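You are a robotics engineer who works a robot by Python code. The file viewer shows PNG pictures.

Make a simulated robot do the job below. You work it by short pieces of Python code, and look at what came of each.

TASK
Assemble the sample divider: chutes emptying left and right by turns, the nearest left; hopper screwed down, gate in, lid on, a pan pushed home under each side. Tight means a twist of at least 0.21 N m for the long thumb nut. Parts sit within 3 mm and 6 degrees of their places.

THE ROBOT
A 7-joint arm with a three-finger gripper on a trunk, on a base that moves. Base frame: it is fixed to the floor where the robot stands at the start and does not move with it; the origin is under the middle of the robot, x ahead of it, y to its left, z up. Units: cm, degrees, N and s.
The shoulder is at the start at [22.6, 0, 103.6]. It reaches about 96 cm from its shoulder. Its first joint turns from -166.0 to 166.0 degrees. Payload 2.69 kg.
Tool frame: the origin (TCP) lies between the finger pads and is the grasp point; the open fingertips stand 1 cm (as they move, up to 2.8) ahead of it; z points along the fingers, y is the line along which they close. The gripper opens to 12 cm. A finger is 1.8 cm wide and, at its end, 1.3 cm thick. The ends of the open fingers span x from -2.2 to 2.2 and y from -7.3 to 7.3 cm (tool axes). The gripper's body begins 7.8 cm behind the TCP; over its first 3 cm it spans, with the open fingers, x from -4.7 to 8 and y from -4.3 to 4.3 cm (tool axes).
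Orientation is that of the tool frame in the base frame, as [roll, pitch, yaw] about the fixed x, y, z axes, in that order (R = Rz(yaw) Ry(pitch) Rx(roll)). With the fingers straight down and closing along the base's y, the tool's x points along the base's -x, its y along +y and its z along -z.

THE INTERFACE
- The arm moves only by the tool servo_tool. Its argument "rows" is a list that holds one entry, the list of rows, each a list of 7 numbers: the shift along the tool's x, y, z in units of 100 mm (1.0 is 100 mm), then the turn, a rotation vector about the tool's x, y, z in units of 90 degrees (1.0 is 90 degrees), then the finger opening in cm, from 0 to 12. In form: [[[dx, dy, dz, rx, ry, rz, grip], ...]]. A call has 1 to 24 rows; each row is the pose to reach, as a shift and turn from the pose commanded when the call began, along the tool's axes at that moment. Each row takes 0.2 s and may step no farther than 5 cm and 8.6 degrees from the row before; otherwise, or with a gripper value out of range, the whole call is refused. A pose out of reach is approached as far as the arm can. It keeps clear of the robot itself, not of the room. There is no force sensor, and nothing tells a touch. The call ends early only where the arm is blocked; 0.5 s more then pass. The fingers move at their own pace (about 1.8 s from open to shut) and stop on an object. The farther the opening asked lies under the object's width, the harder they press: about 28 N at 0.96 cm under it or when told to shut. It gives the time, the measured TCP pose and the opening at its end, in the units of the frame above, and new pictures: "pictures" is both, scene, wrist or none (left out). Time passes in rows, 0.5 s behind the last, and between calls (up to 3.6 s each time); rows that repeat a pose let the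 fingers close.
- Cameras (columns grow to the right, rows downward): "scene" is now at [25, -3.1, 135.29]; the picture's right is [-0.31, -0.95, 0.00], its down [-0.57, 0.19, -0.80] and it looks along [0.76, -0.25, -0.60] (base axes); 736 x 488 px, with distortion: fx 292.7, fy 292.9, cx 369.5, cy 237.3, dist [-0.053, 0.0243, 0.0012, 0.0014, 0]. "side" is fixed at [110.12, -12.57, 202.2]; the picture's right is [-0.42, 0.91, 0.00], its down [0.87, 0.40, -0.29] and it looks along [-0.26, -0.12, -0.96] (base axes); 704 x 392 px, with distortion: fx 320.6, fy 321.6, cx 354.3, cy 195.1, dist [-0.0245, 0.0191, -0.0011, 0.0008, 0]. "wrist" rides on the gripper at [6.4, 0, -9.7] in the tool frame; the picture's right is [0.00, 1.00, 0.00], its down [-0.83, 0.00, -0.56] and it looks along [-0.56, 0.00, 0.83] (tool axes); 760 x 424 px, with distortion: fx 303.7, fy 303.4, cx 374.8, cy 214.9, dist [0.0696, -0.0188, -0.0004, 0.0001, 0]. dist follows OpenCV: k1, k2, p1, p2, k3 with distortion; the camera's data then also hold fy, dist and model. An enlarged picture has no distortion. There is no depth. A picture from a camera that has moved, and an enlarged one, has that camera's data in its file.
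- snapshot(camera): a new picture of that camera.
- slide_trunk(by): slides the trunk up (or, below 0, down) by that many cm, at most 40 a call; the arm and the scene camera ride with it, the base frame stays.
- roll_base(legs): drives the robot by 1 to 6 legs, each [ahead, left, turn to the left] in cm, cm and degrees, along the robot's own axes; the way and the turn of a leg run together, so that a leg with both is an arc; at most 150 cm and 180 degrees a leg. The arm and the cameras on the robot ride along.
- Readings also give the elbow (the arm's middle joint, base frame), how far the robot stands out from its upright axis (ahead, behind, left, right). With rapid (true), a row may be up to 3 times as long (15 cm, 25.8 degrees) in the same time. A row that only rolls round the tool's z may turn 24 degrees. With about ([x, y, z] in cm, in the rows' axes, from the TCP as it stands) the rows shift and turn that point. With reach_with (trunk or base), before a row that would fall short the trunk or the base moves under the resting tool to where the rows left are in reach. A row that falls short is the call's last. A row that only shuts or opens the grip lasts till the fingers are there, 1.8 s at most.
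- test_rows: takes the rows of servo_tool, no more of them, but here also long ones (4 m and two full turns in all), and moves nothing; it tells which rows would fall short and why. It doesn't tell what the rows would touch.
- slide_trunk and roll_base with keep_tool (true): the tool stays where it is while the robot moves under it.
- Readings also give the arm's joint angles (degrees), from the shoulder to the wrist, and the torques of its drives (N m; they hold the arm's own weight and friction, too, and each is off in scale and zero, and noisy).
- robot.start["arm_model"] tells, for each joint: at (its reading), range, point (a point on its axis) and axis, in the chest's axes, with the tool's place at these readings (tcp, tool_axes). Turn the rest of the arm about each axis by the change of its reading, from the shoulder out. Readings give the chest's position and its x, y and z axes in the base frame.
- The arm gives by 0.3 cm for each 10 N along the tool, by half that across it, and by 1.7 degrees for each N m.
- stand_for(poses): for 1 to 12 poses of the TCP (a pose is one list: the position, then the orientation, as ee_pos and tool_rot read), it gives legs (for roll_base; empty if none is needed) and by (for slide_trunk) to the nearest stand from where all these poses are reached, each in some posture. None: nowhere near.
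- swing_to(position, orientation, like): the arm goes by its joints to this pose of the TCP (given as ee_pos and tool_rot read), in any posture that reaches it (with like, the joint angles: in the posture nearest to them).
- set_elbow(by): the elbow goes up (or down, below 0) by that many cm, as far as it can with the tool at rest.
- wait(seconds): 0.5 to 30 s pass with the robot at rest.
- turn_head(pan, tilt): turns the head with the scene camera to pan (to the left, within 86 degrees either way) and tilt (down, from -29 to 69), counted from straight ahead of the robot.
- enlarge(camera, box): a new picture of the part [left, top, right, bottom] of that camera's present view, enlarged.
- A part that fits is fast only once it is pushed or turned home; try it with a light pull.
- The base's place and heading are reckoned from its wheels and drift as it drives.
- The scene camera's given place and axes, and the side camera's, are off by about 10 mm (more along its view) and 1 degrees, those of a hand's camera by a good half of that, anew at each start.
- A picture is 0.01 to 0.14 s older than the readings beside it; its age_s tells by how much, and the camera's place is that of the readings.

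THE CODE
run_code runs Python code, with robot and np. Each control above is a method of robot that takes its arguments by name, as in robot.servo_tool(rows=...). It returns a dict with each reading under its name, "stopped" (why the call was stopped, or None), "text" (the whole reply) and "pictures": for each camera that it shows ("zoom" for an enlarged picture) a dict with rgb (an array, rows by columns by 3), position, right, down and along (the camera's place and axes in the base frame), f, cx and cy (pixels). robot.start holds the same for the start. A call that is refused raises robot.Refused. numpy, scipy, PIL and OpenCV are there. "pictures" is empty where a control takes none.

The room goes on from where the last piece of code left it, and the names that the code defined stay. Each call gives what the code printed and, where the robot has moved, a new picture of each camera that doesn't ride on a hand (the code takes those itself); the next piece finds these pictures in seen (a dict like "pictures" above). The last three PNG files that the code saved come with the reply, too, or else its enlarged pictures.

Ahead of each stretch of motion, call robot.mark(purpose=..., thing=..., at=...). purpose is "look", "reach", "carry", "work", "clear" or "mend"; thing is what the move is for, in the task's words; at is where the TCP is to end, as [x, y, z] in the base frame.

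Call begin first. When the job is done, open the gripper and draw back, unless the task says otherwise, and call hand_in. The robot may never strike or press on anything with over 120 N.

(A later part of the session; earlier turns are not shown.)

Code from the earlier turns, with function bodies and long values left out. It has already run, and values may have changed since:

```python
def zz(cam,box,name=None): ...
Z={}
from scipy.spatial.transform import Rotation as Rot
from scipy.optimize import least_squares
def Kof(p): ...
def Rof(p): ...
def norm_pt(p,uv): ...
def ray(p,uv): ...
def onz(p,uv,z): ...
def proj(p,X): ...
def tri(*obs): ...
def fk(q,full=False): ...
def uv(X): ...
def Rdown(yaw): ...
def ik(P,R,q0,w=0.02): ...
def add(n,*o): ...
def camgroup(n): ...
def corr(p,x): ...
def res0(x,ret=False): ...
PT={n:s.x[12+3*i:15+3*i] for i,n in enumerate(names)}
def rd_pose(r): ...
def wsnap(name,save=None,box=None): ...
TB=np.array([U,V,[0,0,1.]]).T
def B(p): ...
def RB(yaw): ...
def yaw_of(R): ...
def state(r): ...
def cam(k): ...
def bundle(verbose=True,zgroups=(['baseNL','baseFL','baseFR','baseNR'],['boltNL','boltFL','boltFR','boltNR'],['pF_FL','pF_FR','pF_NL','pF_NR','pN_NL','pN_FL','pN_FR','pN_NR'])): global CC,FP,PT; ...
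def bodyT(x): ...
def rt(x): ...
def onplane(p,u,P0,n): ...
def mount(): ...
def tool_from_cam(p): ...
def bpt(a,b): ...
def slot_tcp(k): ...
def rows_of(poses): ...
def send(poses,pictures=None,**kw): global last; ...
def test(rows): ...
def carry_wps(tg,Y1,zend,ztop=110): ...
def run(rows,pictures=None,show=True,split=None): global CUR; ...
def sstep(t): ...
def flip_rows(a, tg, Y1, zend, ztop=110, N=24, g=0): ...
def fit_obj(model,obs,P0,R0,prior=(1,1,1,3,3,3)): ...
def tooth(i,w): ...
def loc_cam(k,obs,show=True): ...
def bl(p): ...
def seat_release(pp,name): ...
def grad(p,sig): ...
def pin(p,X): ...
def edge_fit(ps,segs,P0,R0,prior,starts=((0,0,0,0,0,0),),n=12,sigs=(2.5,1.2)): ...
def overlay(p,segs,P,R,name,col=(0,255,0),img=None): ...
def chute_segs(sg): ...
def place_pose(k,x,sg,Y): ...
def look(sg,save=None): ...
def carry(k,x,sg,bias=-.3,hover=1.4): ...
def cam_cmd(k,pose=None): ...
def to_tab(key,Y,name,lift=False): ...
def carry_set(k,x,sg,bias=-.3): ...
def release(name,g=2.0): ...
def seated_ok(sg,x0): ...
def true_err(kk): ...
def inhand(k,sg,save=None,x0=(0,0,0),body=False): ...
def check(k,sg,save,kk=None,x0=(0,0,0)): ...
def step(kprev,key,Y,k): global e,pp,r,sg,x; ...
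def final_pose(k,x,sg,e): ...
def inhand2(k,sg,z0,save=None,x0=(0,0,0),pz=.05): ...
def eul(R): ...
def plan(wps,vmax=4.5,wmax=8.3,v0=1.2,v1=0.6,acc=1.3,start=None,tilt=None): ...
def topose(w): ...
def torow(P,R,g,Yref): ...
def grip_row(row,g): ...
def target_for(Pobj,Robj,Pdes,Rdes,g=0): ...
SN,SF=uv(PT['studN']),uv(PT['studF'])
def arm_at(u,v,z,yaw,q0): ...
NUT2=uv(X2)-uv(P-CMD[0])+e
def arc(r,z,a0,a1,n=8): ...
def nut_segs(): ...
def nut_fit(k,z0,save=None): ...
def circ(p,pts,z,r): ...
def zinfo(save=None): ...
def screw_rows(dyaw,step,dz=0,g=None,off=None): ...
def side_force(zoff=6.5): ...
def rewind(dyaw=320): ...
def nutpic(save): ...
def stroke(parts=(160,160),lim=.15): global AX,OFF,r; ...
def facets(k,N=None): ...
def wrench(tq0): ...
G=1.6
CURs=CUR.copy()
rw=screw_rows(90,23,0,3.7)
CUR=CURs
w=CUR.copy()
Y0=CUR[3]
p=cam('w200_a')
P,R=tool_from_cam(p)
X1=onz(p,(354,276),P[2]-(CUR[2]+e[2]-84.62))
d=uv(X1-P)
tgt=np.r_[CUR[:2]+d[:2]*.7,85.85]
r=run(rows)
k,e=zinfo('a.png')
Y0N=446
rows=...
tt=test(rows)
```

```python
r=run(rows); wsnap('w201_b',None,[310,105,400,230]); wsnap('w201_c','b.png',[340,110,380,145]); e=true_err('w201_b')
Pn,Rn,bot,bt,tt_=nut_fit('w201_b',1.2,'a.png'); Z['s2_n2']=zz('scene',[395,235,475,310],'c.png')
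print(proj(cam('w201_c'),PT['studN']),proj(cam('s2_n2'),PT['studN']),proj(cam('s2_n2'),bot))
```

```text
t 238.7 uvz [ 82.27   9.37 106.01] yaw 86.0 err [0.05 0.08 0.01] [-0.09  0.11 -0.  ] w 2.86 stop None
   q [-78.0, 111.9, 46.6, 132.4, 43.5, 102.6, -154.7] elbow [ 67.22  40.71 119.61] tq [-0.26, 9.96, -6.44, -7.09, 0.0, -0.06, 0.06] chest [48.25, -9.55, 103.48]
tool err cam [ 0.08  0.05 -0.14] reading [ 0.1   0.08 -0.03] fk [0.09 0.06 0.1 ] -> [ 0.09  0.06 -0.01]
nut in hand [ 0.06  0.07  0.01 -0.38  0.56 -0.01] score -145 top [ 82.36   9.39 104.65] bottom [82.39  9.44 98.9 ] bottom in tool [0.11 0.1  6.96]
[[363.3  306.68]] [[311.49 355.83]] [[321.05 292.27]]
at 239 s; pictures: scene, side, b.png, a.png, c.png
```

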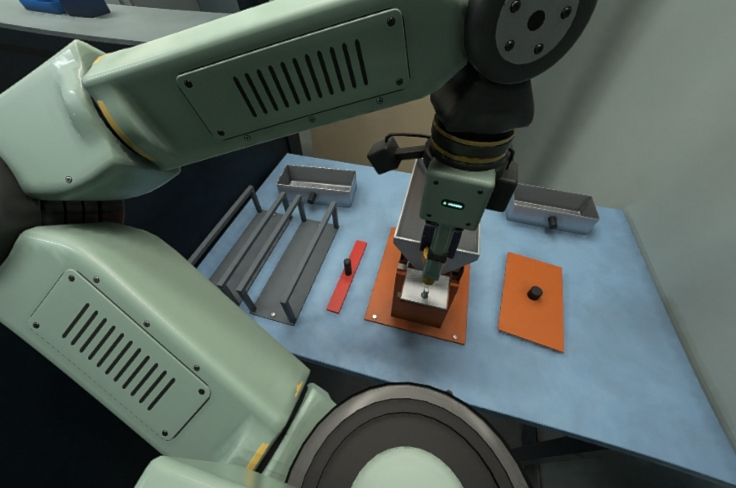

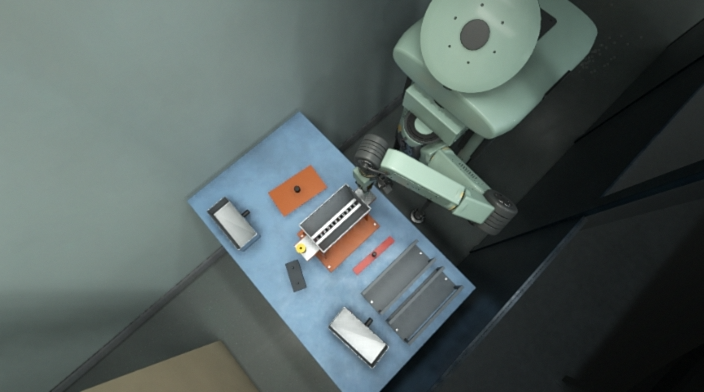

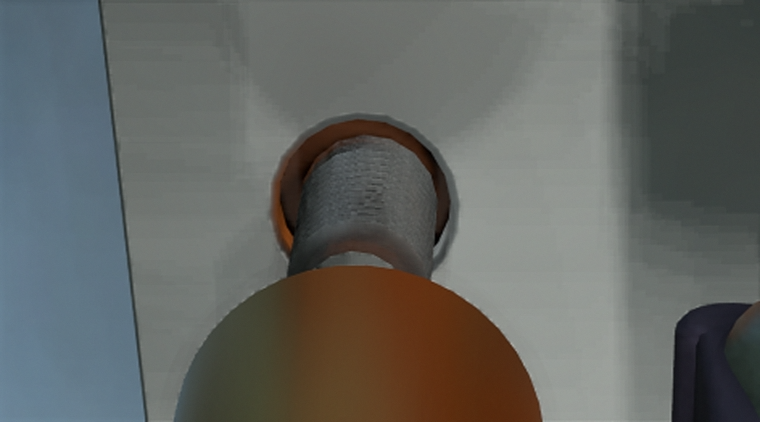

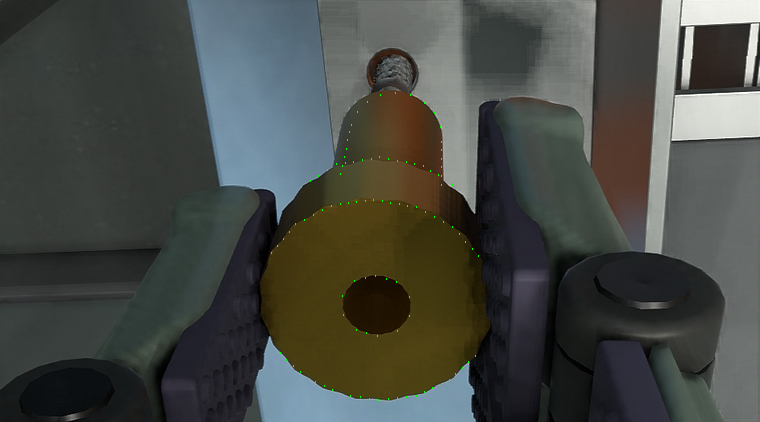

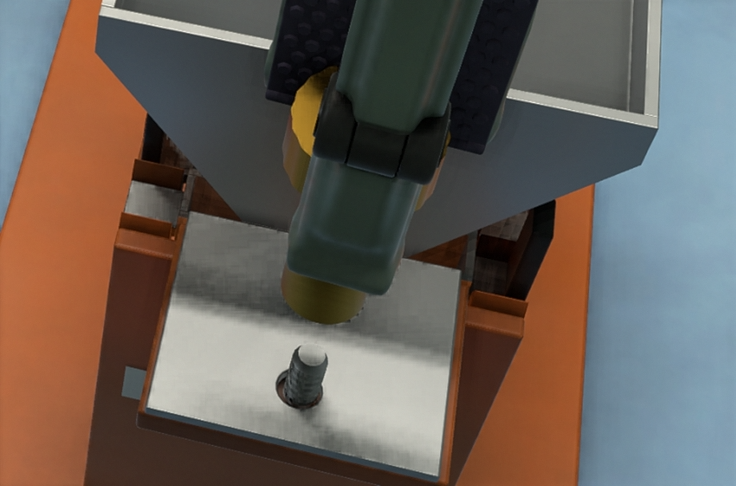

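```python
p=cam('w201_c'); P,R=tool_from_cam(p); St=onz(p,(359,295),96.62-.13); print(uv(St))
NOFF=np.array([.09,.04,6.95]); d=uv(St-(P+R@NOFF)); print(d)
w=CUR.copy(); w[0]+=d[0]; w[1]+=(d[1]-.15)/2; w[2]=96.62+6.95+.2
r=run(plan([(w[0],w[1],w[2]+1,w[3],G,.3),tuple(w[:5])],vmax=.9,v0=.5,v1=.25))
wsnap('w202_c','a.png',[335,112,380,152]); e=true_err('w202_c'); Z['s2_n3']=zz('scene',[405,270,450,310],'b.png')
```

```text
[82.19  9.31 96.49]
[-0.14 -0.12 -2.42]
t 239.6 uvz [ 81.92   9.11 103.87] yaw 86.0 err [-0.16 -0.04  0.1 ] [-0.19  0.21 -0.  ] w 2.86 stop None
   q [-78.4, 110.8, 48.6, 135.6, 45.2, 100.2, -155.4] elbow [ 67.48  40.91 118.27] tq [-0.03, 10.16, -6.61, -7.22, -0.06, 0.07, 0.02] chest [48.25, -9.55, 103.48]
tool err cam [-0.1   0.06 -0.07] reading [-0.11 -0.04  0.06] fk [-0.04 -0.    0.11] -> [-0.08  0.    0.04]
at 240 s; pictures: scene, side, a.png, b.png
```

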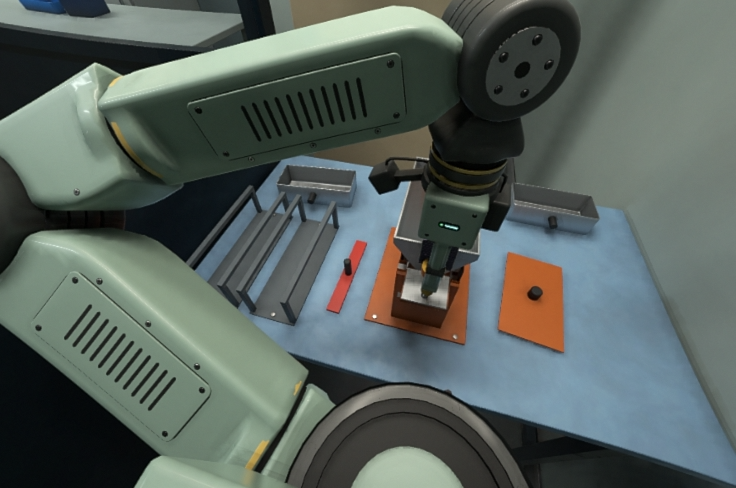

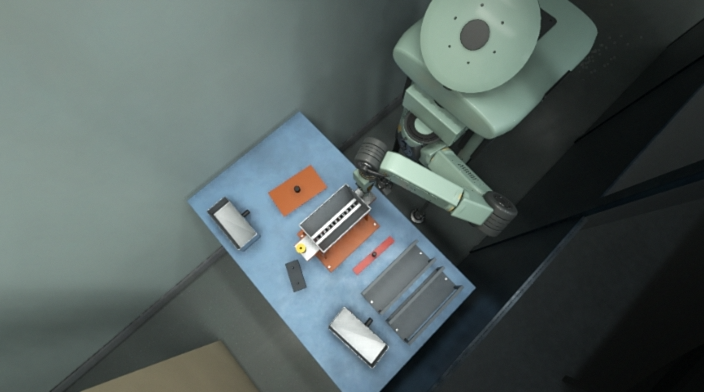

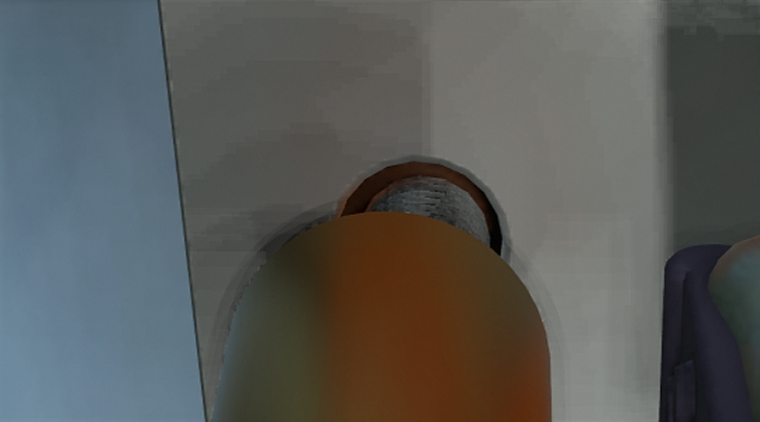

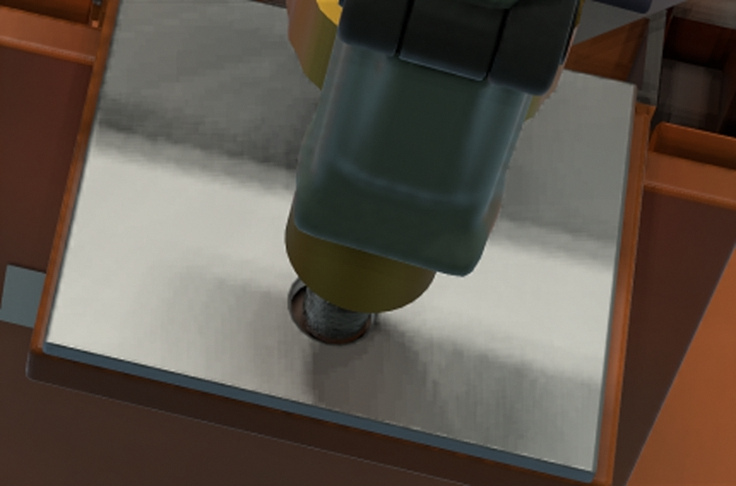

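```python
def circ2(p,pts,z,r,c0):
    X=np.array([onz(p,u,z) for u in pts]); s=least_squares(lambda c:np.linalg.norm(X[:,:2]-c,axis=1)-r,c0[:2]); return uv(np.r_[s.x,z]),s.fun.round(2)
p=cam('w202_c'); P,R=tool_from_cam(p); c0=PT['studN']; dz=P[2]-(CUR[2]+e[2])
print('wrist stud',circ2(p,[(366,208),(390,184),(422,176),(455,186),(482,212)],94.8+dz,.4,c0),'nut',circ2(p,[(238,315),(270,255),(320,223),(385,211),(450,224),(505,262),(540,320)],P[2]-6.95,.88,c0))
p=cam('s2_n3')
print('scene stud',circ2(p,[(306,318),(315,336),(335,343),(357,337)],94.8,.4,c0),'nut',circ2(p,[(286,236),(295,270),(325,299),(372,312),(410,301),(433,277)],CUR[2]+e[2]-6.95,.88,c0),SN)
```

```text
wrist stud (array([82.12,  9.24, 94.69]), array([-0.  ,  0.  ,  0.  , -0.01,  0.  ])) nut (array([82.  ,  9.26, 96.75]), array([-0.01,  0.01,  0.  , -0.  , -0.  , -0.  ,  0.  ]))
scene stud (array([82.31,  9.26, 94.8 ]), array([-0.02,  0.02,  0.  , -0.02])) nut (array([82.07,  9.22, 96.86]), array([-0.  ,  0.  , -0.  ,  0.  , -0.01,  0.01])) [82.22  9.28 96.62]
at 240 s; pictures: none, as the robot has not moved
```

```python
w=CUR.copy(); w[0]+=.12
robot.mark(purpose='work',thing='second long thumb nut',at=bl([SN[0],SN[1],102]))
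rows=np.array([w-[0,0,dz_,0,0,0,0] for dz_ in (.05,.3,.6,.9,1.22)])
r=run(rows); print('push',side_force()); k,e=zinfo('a.png'); nut_fit(k,1.2); print(CUR[2]+e[2]-6.95); zz('scene',[405,270,450,310],'b.png');
```

```text
t 240.8 uvz [ 82.07   9.21 102.6 ] yaw 86.0 err [-0.13  0.06  0.05] [-0.09  0.21 -0.  ] w 2.86 stop None
   q [-78.5, 110.2, 50.2, 136.9, 46.6, 99.0, -155.3] elbow [ 67.31  41.18 118.26] tq [0.87, 10.94, -6.63, -7.95, 0.26, -0.11, 0.0] chest [48.21, -9.53, 103.48]
push [ 1.1  -0.05]
tool err cam [-0.1  -0.05  0.11] reading [-0.08  0.06  0.01] fk [-0.03  0.01  0.12] -> [-0.06  0.01  0.08]
nut in hand [ 0.06  0.06 -0.01 -0.88  0.85 -0.  ] score -136 top [ 82.16   9.15 101.47] bottom [82.23  9.22 95.72] bottom in tool [0.14 0.15 6.93]
95.68305418190657
at 241 s; pictures: scene, side, a.png, b.png
```

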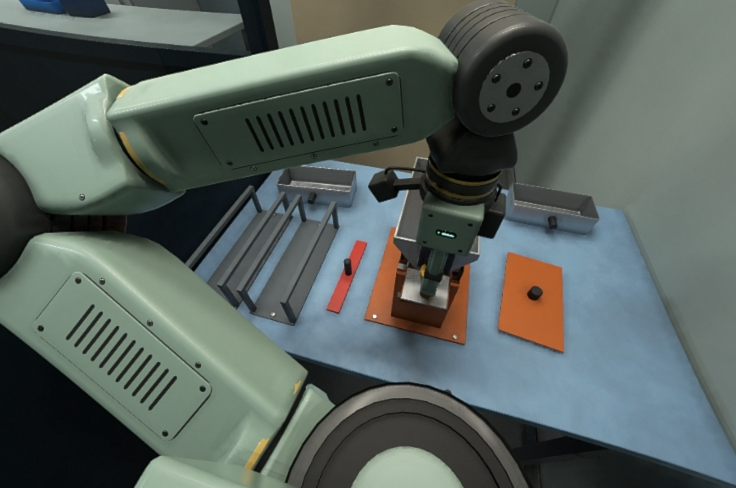

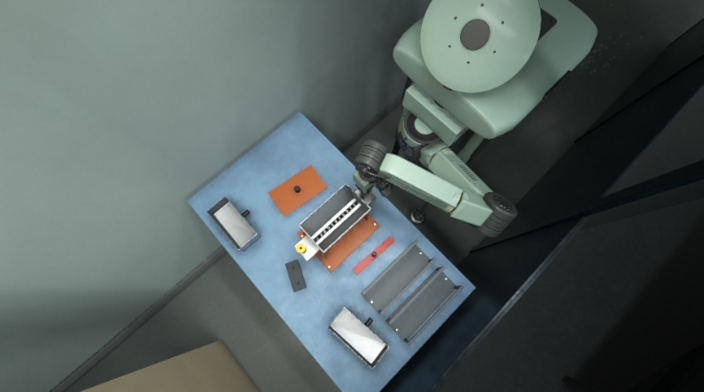

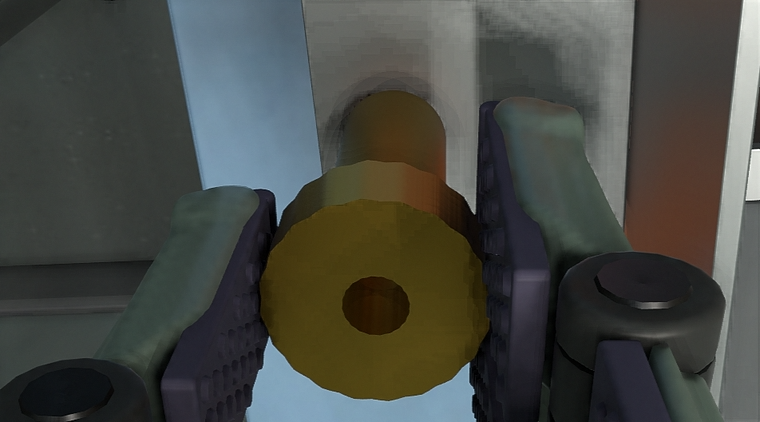

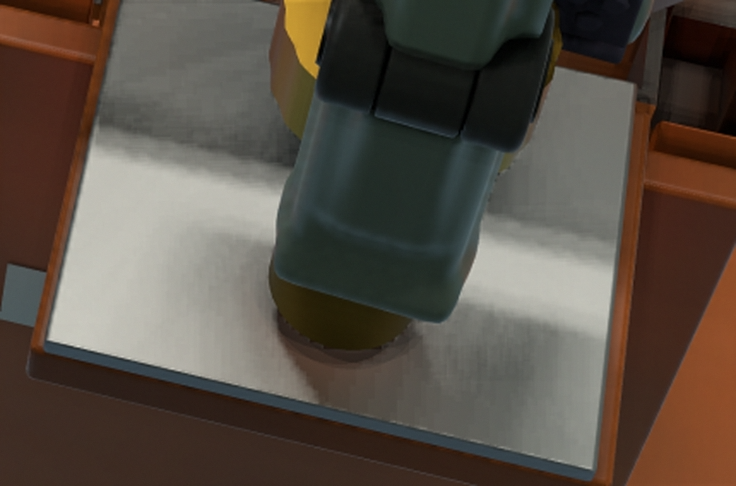

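```python
FAR=False; AX=np.array([82.23,9.24]); OFF=np.array([.05,.04,0])
rows=screw_rows(-318,23,-.11); rows[:,2]-=np.minimum(np.arange(1,len(rows)+1)*.1,.2)
r=run(rows); print('push',side_force(),'twist',r['joint torques'][6]); k,e=zinfo('a.png'); nut_fit(k,1.15); Z['s2_n4']=zz('scene',[405,255,455,310],'b.png')
```

```text
t 244.2 uvz [ 82.17   9.09 102.51] yaw 127.9 err [-0.06 -0.09  0.27] [-0.2  0.1 -0.1] w 2.86 stop None
   q [-71.1, 101.9, 47.9, 136.9, 49.4, 107.1, 155.3] elbow [ 71.96  41.73 113.14] tq [-0.35, 11.6, -5.57, -6.09, 0.93, -0.12, 0.07] chest [48.06, -9.54, 103.36]
push [3.4  0.31] twist 0.07
tool err cam [-0.11  0.06  0.18] reading [-0.01 -0.09  0.23] fk [0.02 0.   0.44] -> [-0.03 -0.01  0.3 ]
nut in hand [ 0.03  0.06  0.05 -1.08  0.5  -0.  ] score -137 top [ 82.14   9.29 101.22] bottom [82.19  9.38 95.47] bottom in tool [0.08 0.17 6.95]
at 244 s; pictures: scene, side, a.png, b.png
```

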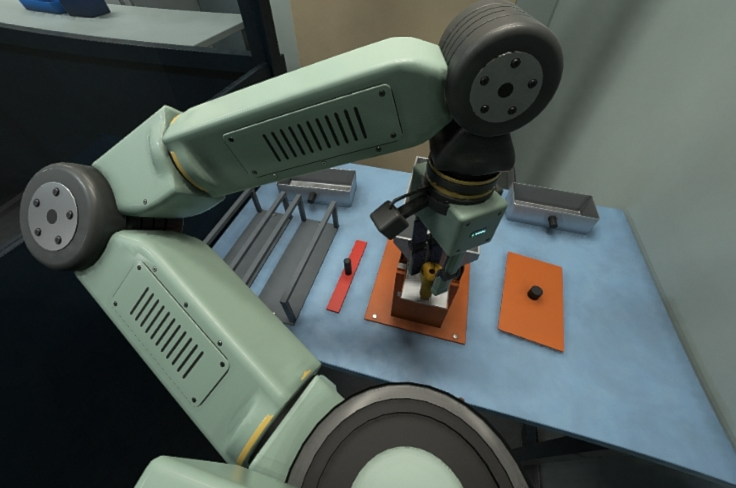

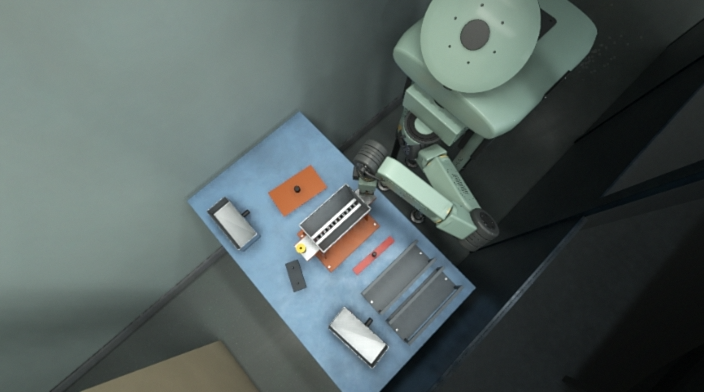

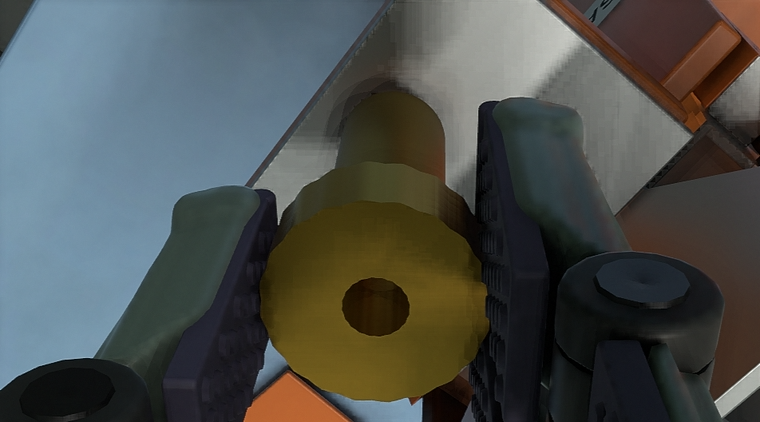

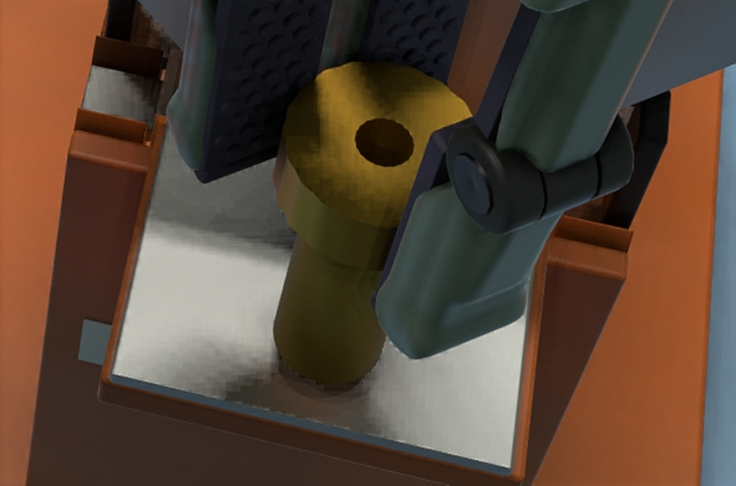

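```python
G=2.2
for i in range(3):
    OFF=np.zeros(3); AX=np.array([82.2,9.26])
    stroke((318,)); k,e=zinfo(); nut_fit(k,1.05); Z['s2_n5%d'%i]=zz('scene',[405,255,455,310],'abc'[i]+'.png')
    if abs(r['joint torques'][6])>.13 or r['stopped']: break
```

```text
t 248.5 uvz [ 82.09   9.2  102.21] yaw 86.2 err [-0.11 -0.06 -0.03] [-0.27  0.42  0.2 ] w 2.8 stop None
   q [-82.1, 114.0, 51.3, 137.2, 45.2, 95.0, -152.1] elbow [ 65.36  40.55 119.94] tq [0.35, 9.24, -6.1, -7.58, 0.61, -0.28, 0.03] chest [48.08, -9.39, 103.34]
tool err cam [-0.2  -0.05 -0.1 ] reading [-0.06 -0.06 -0.07] fk [-0.05 -0.09  0.14] -> [-0.1  -0.07  0.01]
nut in hand [ 0.08  0.04 -0.15 -0.3   1.25  0.  ] score -127 top [ 82.05   9.28 101.19] bottom [82.04  9.38 95.44] bottom in tool [0.2  0.08 6.7 ]
t 251.8 uvz [ 82.13   9.2  102.2 ] yaw 127.8 err [-0.11 -0.07  0.07] [-0.26  0.18 -0.2 ] w 2.8 stop None
   q [-72.1, 102.3, 48.8, 137.6, 49.8, 105.8, 156.1] elbow [ 71.4   41.62 113.29] tq [-0.44, 11.22, -6.18, -6.23, 0.57, 1.05, 0.01] chest [48.21, -9.51, 103.55]
push [1.22 3.84] twist 0.01
tool err cam [ 0.04 -0.15 -0.07] reading [-0.06 -0.07  0.03] fk [-0.   -0.07 -0.01] -> [-0.01 -0.09 -0.01]
nut in hand [ 0.04  0.05 -0.08 -0.99  0.67  0.  ] score -132 top [ 82.29   9.18 101.09] bottom [82.32  9.27 95.34] bottom in tool [0.11 0.15 6.72]
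t 256.1 uvz [ 82.04   9.14 102.16] yaw 86.0 err [-0.16 -0.12  0.03] [-0.28  0.32 -0.  ] w 2.8 stop None
   q [-81.5, 113.1, 51.3, 137.3, 45.8, 95.7, -152.6] elbow [ 65.86  41.1  119.44] tq [0.4, 9.4, -6.04, -7.62, 0.74, -0.32, 0.05] chest [48.15, -9.46, 103.55]
tool err cam [-0.02  0.   -0.05] reading [-0.11 -0.12 -0.01] fk [ 0.01 -0.    0.15] -> [-0.04 -0.04  0.04]
nut in hand [ 0.01  0.03 -0.15 -1.2   0.85  0.  ] score -130 top [ 82.21   9.27 101.12] bottom [82.31  9.33 95.38] bottom in tool [0.1  0.15 6.7 ]
t 259.5 uvz [ 81.95   9.06 102.08] yaw 128.0 err [-0.26 -0.2   0.06] [-0.2  0.1 -0. ] w 2.8 stop None
   q [-72.0, 102.3, 48.7, 137.4, 49.7, 106.0, 155.9] elbow [ 71.46  41.54 113.58] tq [-0.52, 10.78, -6.86, -6.53, 0.73, 0.61, 0.08] chest [48.04, -9.59, 103.42]
push [2.11 2.55] twist 0.08
tool err cam [ 0.03 -0.08 -0.05] reading [-0.21 -0.2   0.02] fk [ 0.05 -0.04  0.22] -> [-0.03 -0.1   0.08]
nut in hand [ 0.02  0.04 -0.08 -1.16  0.39  0.01] score -137 top [ 82.26   9.21 101.  ] bottom [82.31  9.3  95.25] bottom in tool [0.05 0.15 6.72]
t 264.1 uvz [ 81.93   9.07 102.05] yaw 86.2 err [-0.27 -0.19  0.03] [0.11 0.09 0.2 ] w 2.8 stop None
   q [-82.2, 114.0, 51.6, 137.8, 45.9, 94.6, -152.2] elbow [ 65.48  41.12 120.14] tq [0.2, 9.46, -6.05, -7.67, 0.73, -0.21, 0.01] chest [48.24, -9.52, 103.57]
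tool err cam [-0.13  0.09 -0.09] reading [-0.22 -0.19 -0.01] fk [-0.   -0.04 -0.01] -> [-0.11 -0.05 -0.03]
nut in hand [ 0.04  0.03 -0.18  0.22  0.87 -0.01] score -128 top [ 82.09   9.39 101.01] bottom [82.08  9.48 95.26] bottom in tool [0.13 0.   6.67]
t 267.4 uvz [ 82.05   9.16 101.96] yaw 127.7 err [-0.17 -0.11  0.05] [-0.26  0.18 -0.3 ] w 2.8 stop None
   q [-69.9, 99.6, 48.4, 138.0, 50.8, 108.1, 153.9] elbow [ 72.64  41.59 112.25] tq [0.32, 11.5, -6.13, -5.99, 0.0, 0.36, 0.04] chest [48.14, -9.5, 103.71]
push [-0.09  1.14] twist 0.04
tool err cam [ 0.03 -0.14 -0.09] reading [-0.12 -0.11  0.01] fk [ 0.   -0.08 -0.14] -> [-0.03 -0.11 -0.08]
nut in hand [ 0.02  0.02 -0.06 -1.13  0.5  -0.  ] score -141 top [ 82.25   9.16 100.83] bottom [82.3   9.26 95.08] bottom in tool [0.07 0.13 6.74]
at 267 s; pictures: scene, side, a.png, b.png, c.png
```

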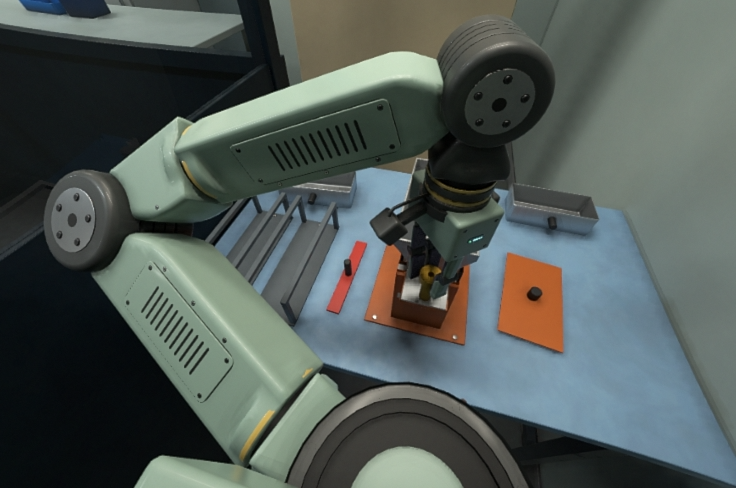

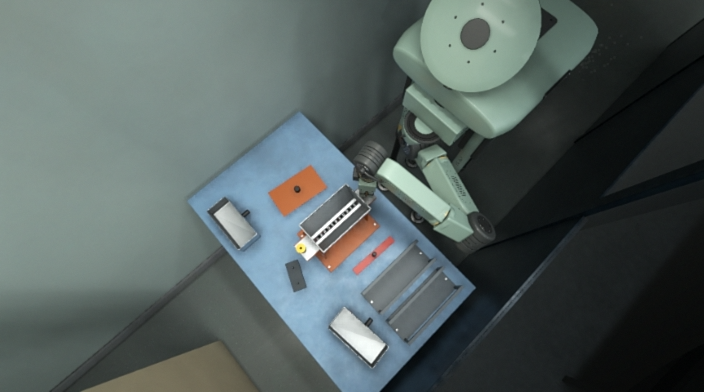

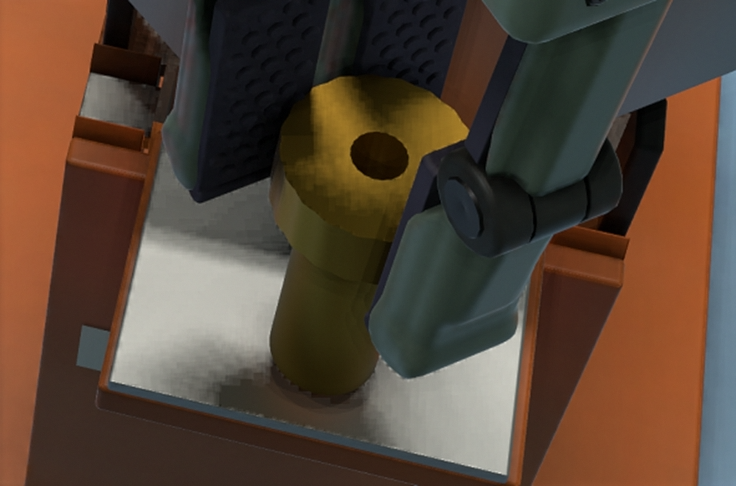

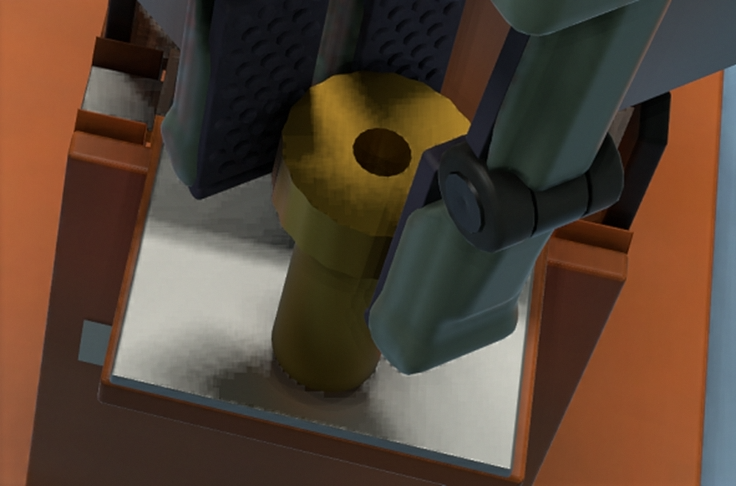

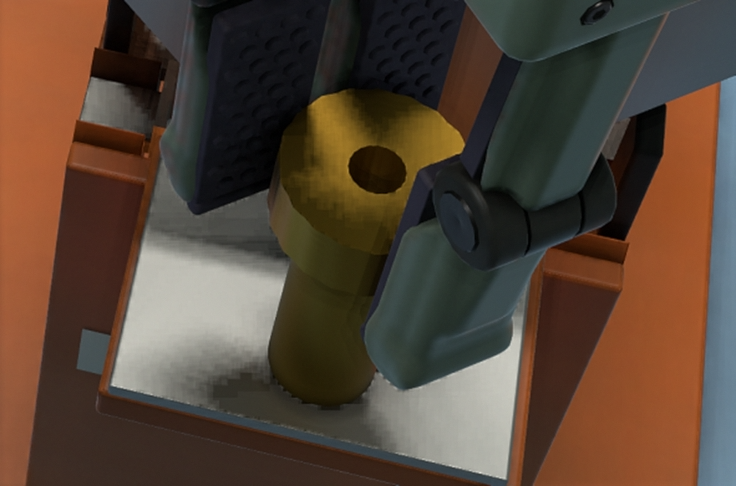

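```python
G=1.6; OFF=np.zeros(3); AX=np.array([82.2,9.25])
stroke((115,69,46,46,40),lim=.13); k,e=zinfo('a.png'); print(facets(k)); nut_fit(k,1.05)
```

```text
t 271.8 uvz [ 82.2    9.21 101.95] yaw 86.1 err [ 0.   -0.04  0.04] [0.01 0.1  0.1 ] w 2.76 stop None
   q [-81.9, 113.5, 51.7, 137.8, 46.2, 95.1, -152.3] elbow [ 65.4   40.86 120.06] tq [0.67, 9.67, -6.27, -7.12, 0.27, -0.35, 0.06] chest [48.11, -9.46, 103.53]
tool err cam [ 0.01  0.07 -0.08] reading [ 0.05 -0.04  0.  ] fk [0.02 0.09 0.03] -> [ 0.03  0.05 -0.01]
nut in hand [-0.11 -0.04 -0.09 -1.17  0.02 -0.01] score -128 top [ 82.17   9.21 100.81] bottom [82.29  9.22 95.06] bottom in tool [-0.11  0.08  6.76]
t 273.2 uvz [ 82.1    9.21 101.82] yaw -28.8 err [-0.16  0.08 -0.05] [0.05 0.09 0.2 ] w 2.76 stop None
   q [-75.5, 106.5, 50.1, 137.6, 48.7, 101.9, -43.9] elbow [ 69.26  41.51 115.81] tq [1.04, 11.22, -6.35, -6.42, 0.0, -0.83, 0.07] chest [48.06, -9.55, 103.41]
push [ 0.98 -2.66] twist 0.07
t 274.2 uvz [ 82.06   9.2  101.8 ] yaw -97.2 err [-0.13  0.1  -0.04] [0.21 0.07 0.8 ] w 2.76 stop None
   q [-74.1, 104.7, 49.9, 138.0, 49.5, 103.3, 22.8] elbow [ 70.05  41.39 114.98] tq [2.14, 11.29, -6.61, -6.65, 0.17, -1.35, 0.38] chest [48.11, -9.44, 103.62]
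push [ 1.93 -4.19] twist 0.38
tool err cam [ 0.06  0.12 -0.  ] reading [-0.08  0.1  -0.08] fk [ 0.03  0.11 -0.02] -> [ 0.01  0.11 -0.03]
(20, np.float64(4.4), -6.1, array([-0.13, -0.02,  1.03]))
nut in hand [-0.13 -0.02 -0.02  1.09  0.54 -0.  ] score -141 top [ 82.28   9.34 100.81] bottom [82.38  9.28 95.07] bottom in tool [-0.08 -0.13  6.78]
at 274 s; pictures: scene, side, a.png
```

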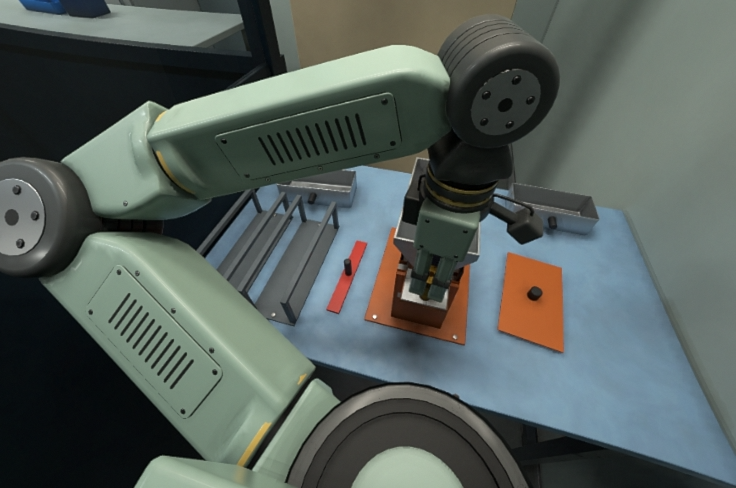

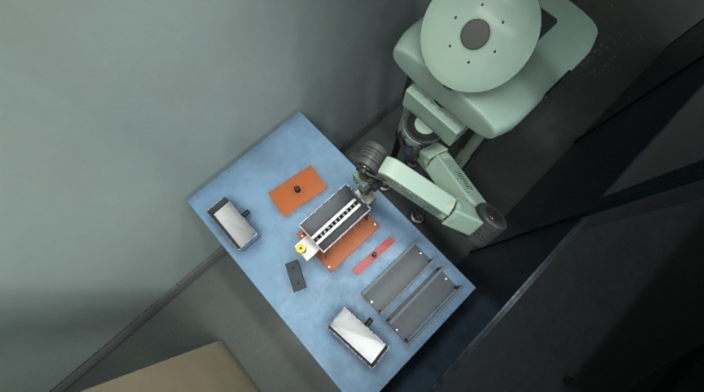

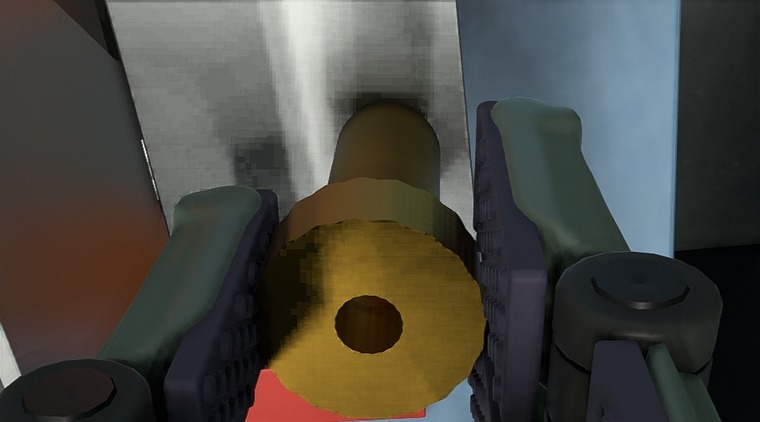

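```python
r=run(screw_rows(-4,4)); print('twist',r['joint torques'][6]); k,e=zinfo(); print(facets(k))
assert r['joint torques'][6]>.3
robot.mark(purpose='clear',thing='second long thumb nut',at=bl([CUR[0],CUR[1],105.5]))
w=CUR.copy(); w[3]+=.8; r=run(np.array([grip_row(w,3.8)]),show=False)
GK=uv(PT['gateK']); print(GK,uv(PT['gateNL']),uv(PT['gateFL']),uv(PT['gateNR']),uv(PT['gateFR']))
robot.mark(purpose='reach',thing='gate',at=bl([GK[0],GK[1],83.5]))
YG=268
rows=plan([(CUR[0],CUR[1],106,CUR[3],3.8,1.5),(GK[0]-1,GK[1],105.5,YG,3.4,4),(GK[0],GK[1]+.1,94,YG,3.2,1),(GK[0],GK[1],87.5,YG,3.2)],v0=.7,v1=.5)
print(rows[:,:5]); tt=test(rows); print(tt); assert 'every row' in tt
r=run(rows); wsnap('w210_full','a.png'); wsnap('w210_a','b.png',[150,40,560,240]); e=true_err('w210_a')
```

```text
t 274.8 uvz [ 82.06   9.19 101.79] yaw -101.1 err [-0.12  0.09 -0.05] [0.12 0.08 0.9 ] w 2.76 stop None
   q [-74.7, 105.3, 50.4, 138.2, 49.4, 102.4, 27.4] elbow [ 69.92  41.88 115.62] tq [1.85, 11.18, -7.18, -6.26, 0.07, -1.49, 0.51] chest [48.17, -9.54, 103.85]
twist 0.51
tool err cam [ 0.08  0.19 -0.  ] reading [-0.07  0.09 -0.09] fk [ 0.01  0.07 -0.23] -> [ 0.01  0.11 -0.12]
(20, np.float64(5.7), -6.1, array([-0.13, -0.02,  1.01]))
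[93.58 25.48 82.85] [83.98 27.3  78.16] [103.33  26.5   78.1 ] [83.85 24.55 78.25] [103.2   23.72  78.21]
[[ 82.18   9.09 103.1  258.8    3.8 ]
 [ 82.32   9.31 105.48 258.92   3.79]
 [ 84.17  12.23 105.9  260.56   3.72]
 [ 86.46  15.84 105.79 262.59   3.64]
 [ 88.75  19.46 105.68 264.62   3.55]
 [ 91.05  23.06 105.48 266.64   3.46]
 [ 92.77  25.42 102.71 267.95   3.35]
 [ 93.19  25.54  98.45 268.     3.28]
 [ 93.55  25.58  94.22 268.     3.21]
 [ 93.58  25.53  90.8  268.     3.2 ]
 [ 93.58  25.5   88.56 268.     3.2 ]
 [ 93.58  25.48  87.5  268.     3.2 ]]
every row is in reach
t 278.3 uvz [93.49 25.38 87.38] yaw -92.0 err [-0.09 -0.1  -0.12] [-0.3  -0.09  0.  ] w 3.21 stop None
   q [-87.7, 96.2, 81.3, 125.2, 79.8, 93.2, 53.6] elbow [ 63.2   44.93 108.01] tq [-0.2, 14.08, -9.41, -1.78, -0.04, -0.06, -0.07] chest [48.18, -9.52, 103.53]
tool err cam [ 0.05 -0.15 -0.27] reading [-0.04 -0.1  -0.16] fk [-0.01 -0.1  -0.24] -> [ 0.   -0.11 -0.23]
at 278 s; pictures: scene, side, a.png, b.png
```

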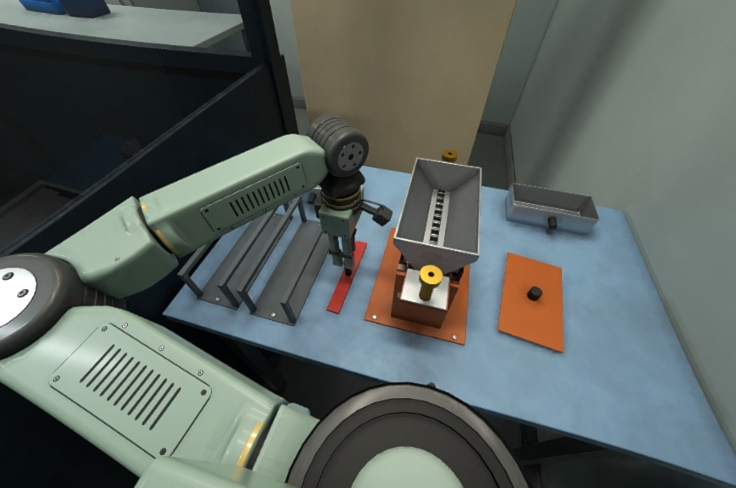

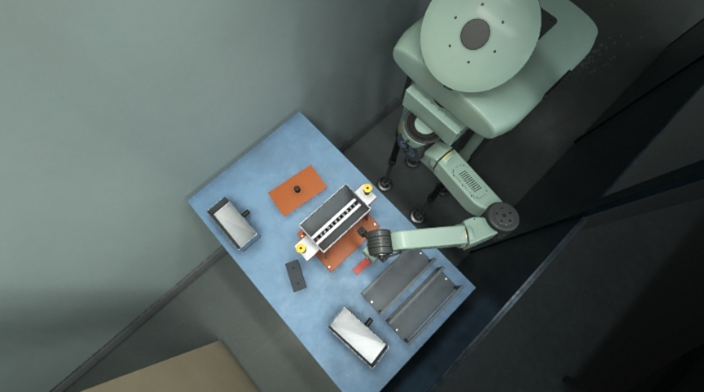

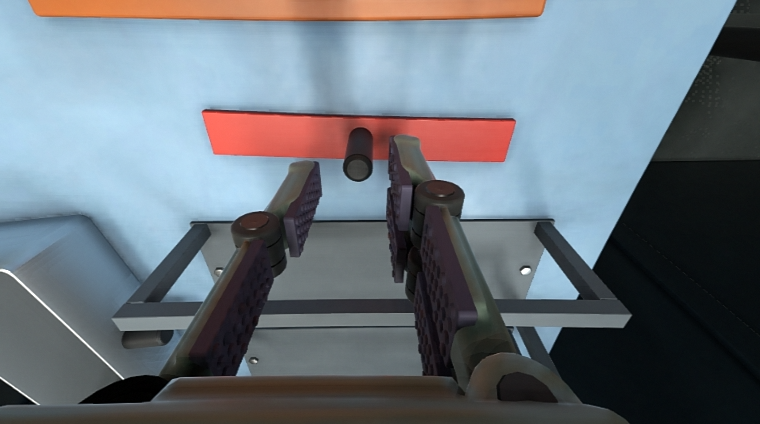

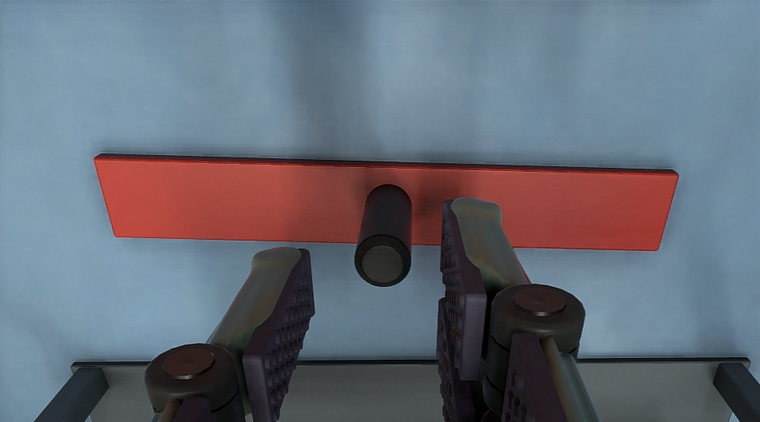

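```python
p=cam('w210_a'); P,R=tool_from_cam(p); dz=P[2]-(CUR[2]+e[2])
Cg=np.array([uv(onz(p,u,78.17+dz)) for u in [(93,159),(114,237),(679,174),(659,250)]]); Kn=uv(onz(p,(382,263),82.85+dz)); print(Cg,Cg.mean(0),Kn,uv(P))
print('len',np.linalg.norm(Cg[0]-Cg[2]),np.linalg.norm(Cg[1]-Cg[3]),'wid',np.linalg.norm(Cg[0]-Cg[1]),np.linalg.norm(Cg[2]-Cg[3]),'yaw',np.degrees(np.arctan2(*(Cg[0]+Cg[1]-Cg[2]-Cg[3])[[1,0]])),'knob dia',np.linalg.norm(onz(p,(355,260),82.6)-onz(p,(411,261),82.6)))
d=(Kn+Cg.mean(0))/2-uv(P); assert np.linalg.norm(d[:2])<.4
tgt=np.r_[CUR[:2]+d[:2],83.5]
rows=plan([(tgt[0],tgt[1],86,YG,3,.3),(*tgt,YG,2.6)],v0=.6,vmax=1.4,v1=.35); rows=np.vstack([rows,grip_row(rows[-1],0)])
r=run(rows); wsnap('w211_a','a.png',[100,60,620,260]); e=true_err('w211_a')
```

```text
[[103.25  23.76  78.12]
 [103.38  26.49  78.12]
 [ 83.8   24.58  78.12]
 [ 83.88  27.32  78.12]] [93.58 25.54 78.12] [93.58 25.5  82.8 ] [93.63 25.33 87.23]
len 19.465137397545302 19.52124579676491 wid 2.7314563079077434 2.736418296194665 yaw -2.414945467137418 knob dia 1.5698756849377145
t 280.3 uvz [93.33 25.66 83.25] yaw -92.0 err [-0.2  -0.   -0.25] [-0.2   0.01 -0.  ] w 1.58 stop None
   q [-88.1, 93.7, 86.5, 126.1, 84.8, 90.5, 53.7] elbow [ 62.63  45.36 106.18] tq [0.45, 14.58, -9.56, -1.33, -0.09, 0.04, -0.03] chest [48.17, -9.52, 103.53]
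tool err cam [ 0.05  0.01 -0.25] reading [-0.15 -0.   -0.29] fk [-0.07 -0.   -0.21] -> [-0.06  0.   -0.25]
at 280 s; pictures: scene, side, a.png
```

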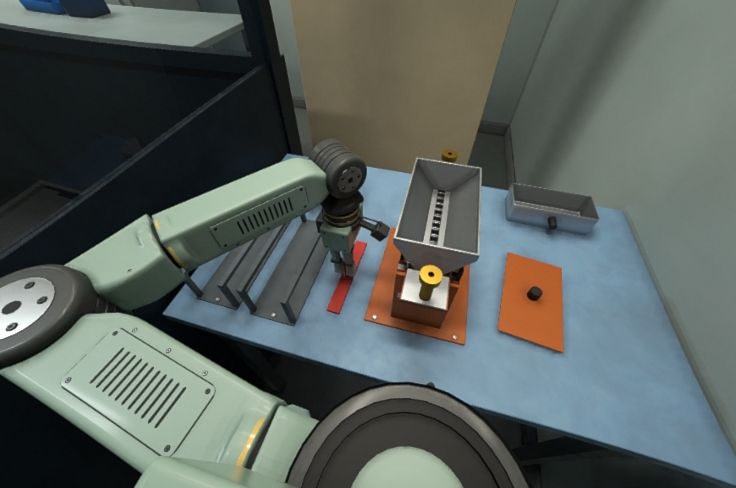

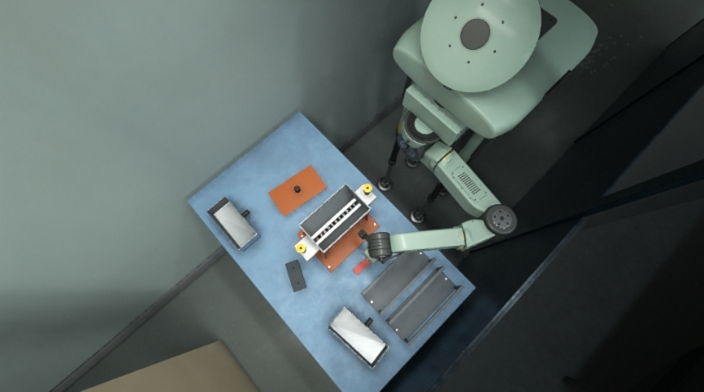

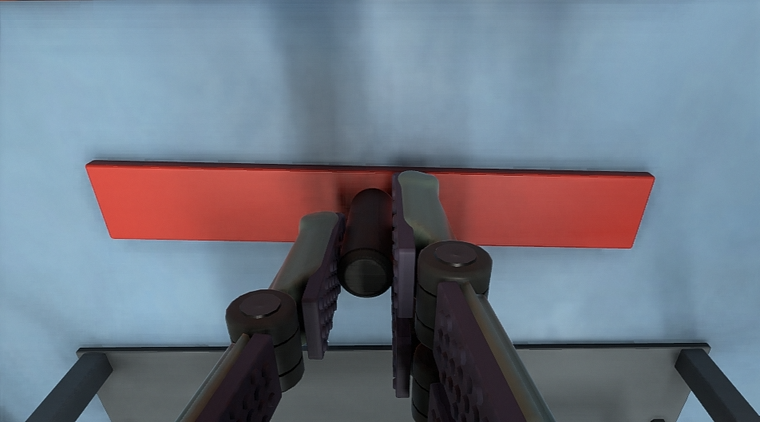

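```python
GM=dict(FR=(9.74,-1.367,0),FL=(9.74,1.367,0),NR=(-9.74,-1.367,0),NL=(-9.74,1.367,0),K=(0,0,4.68))
p=cam('w211_a'); P,R=tool_from_cam(p)
Pg,Rg,x,rs=fit_obj(GM,[('w211_a',n,u) for n,u in dict(FR=(86,166),FL=(110,238),NR=(655,178),NL=(632,248),K=(365,276)).items()],B([93.58,25.54,78.15]),TB@Rot.from_euler('z',-2.4,degrees=True).as_matrix(),(1,1,1,.5,.5,3))
print(uv(Pg),eul(Rg),rs,'in tool',R.T@(Pg-P))
GREL=(R.T@(Pg-P),R.T@Rg)
def tool_for(rel,Pd,Rd,g):
    Rt=Rd@rel[1].T; return torow(Pd-Rt@rel[0],Rt,g,CUR[3])
HC2=np.array([96.72,9.17]); HR2=TB@Rot.from_euler('z',-.58,degrees=True).as_matrix()
w=tool_for(GREL,B([*HC2,102.7]),HR2,0); print(w)
robot.mark(purpose='carry',thing='gate',at=bl([w[0],w[1],100.8]))
rows=plan([(CUR[0],CUR[1],109.5,YG,0,4),(w[0],w[1],109.5,w[3],0,1.2),(*w[:5],)],tilt=[w[5:]*.5,w[5:],w[5:]],v0=.6,v1=.4,vmax=4)
print(rows[:,:4]); tt=test(rows); print(tt); assert 'every row' in tt
r=run(rows); wsnap('w212_a','a.png',[100,0,620,290]); e=true_err('w212_a'); Z['s2_g2']=zz('scene',[380,140,500,290],'b.png')
```

```text
[93.57 25.64 78.11] [ 0.46  0.06 -2.25] [[-0.6, -0.5], [1.1, 0.2], [0.1, -0.4], [-0.3, 0.1], [0.1, 0.5]] in tool [0.01 0.01 5.15]
[ 96.72   9.25 107.84 269.75   0.    -0.75  -0.08]
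[[ 93.53  25.67  84.75 268.  ]
 [ 93.53  25.67  87.29 268.  ]
 [ 93.53  25.67  91.04 268.  ]
 [ 93.53  25.67  95.03 268.  ]
 [ 93.53  25.67  99.03 268.  ]
 [ 93.53  25.67 103.02 268.  ]
 [ 93.56  25.49 107.   268.02]
 [ 94.11  22.7  109.43 268.32]
 [ 94.87  18.78 109.5  268.73]
 [ 95.63  14.86 109.5  269.15]
 [ 96.32  11.32 109.5  269.53]
 [ 96.72   9.27 108.89 269.75]
 [ 96.72   9.25 107.84 269.75]]
every row is in reach
t 283.3 uvz [ 96.6   9.  107.9] yaw -90.2 err [-0.12 -0.25  0.06] [-0.25 -0.01  0.05] w 1.49 stop None
   q [-64.9, 117.8, 64.0, 109.2, 53.9, 101.4, 35.2] elbow [ 74.44  36.37 121.95] tq [-0.28, 12.87, -8.77, -5.69, -0.08, 0.0, -0.01] chest [48.16, -9.33, 103.66]
tool err cam [ 0.08 -0.07  0.01] reading [-0.07 -0.25  0.02] fk [-0.01 -0.13  0.02] -> [ 0.   -0.15  0.02]
at 283 s; pictures: scene, side, a.png, b.png
```

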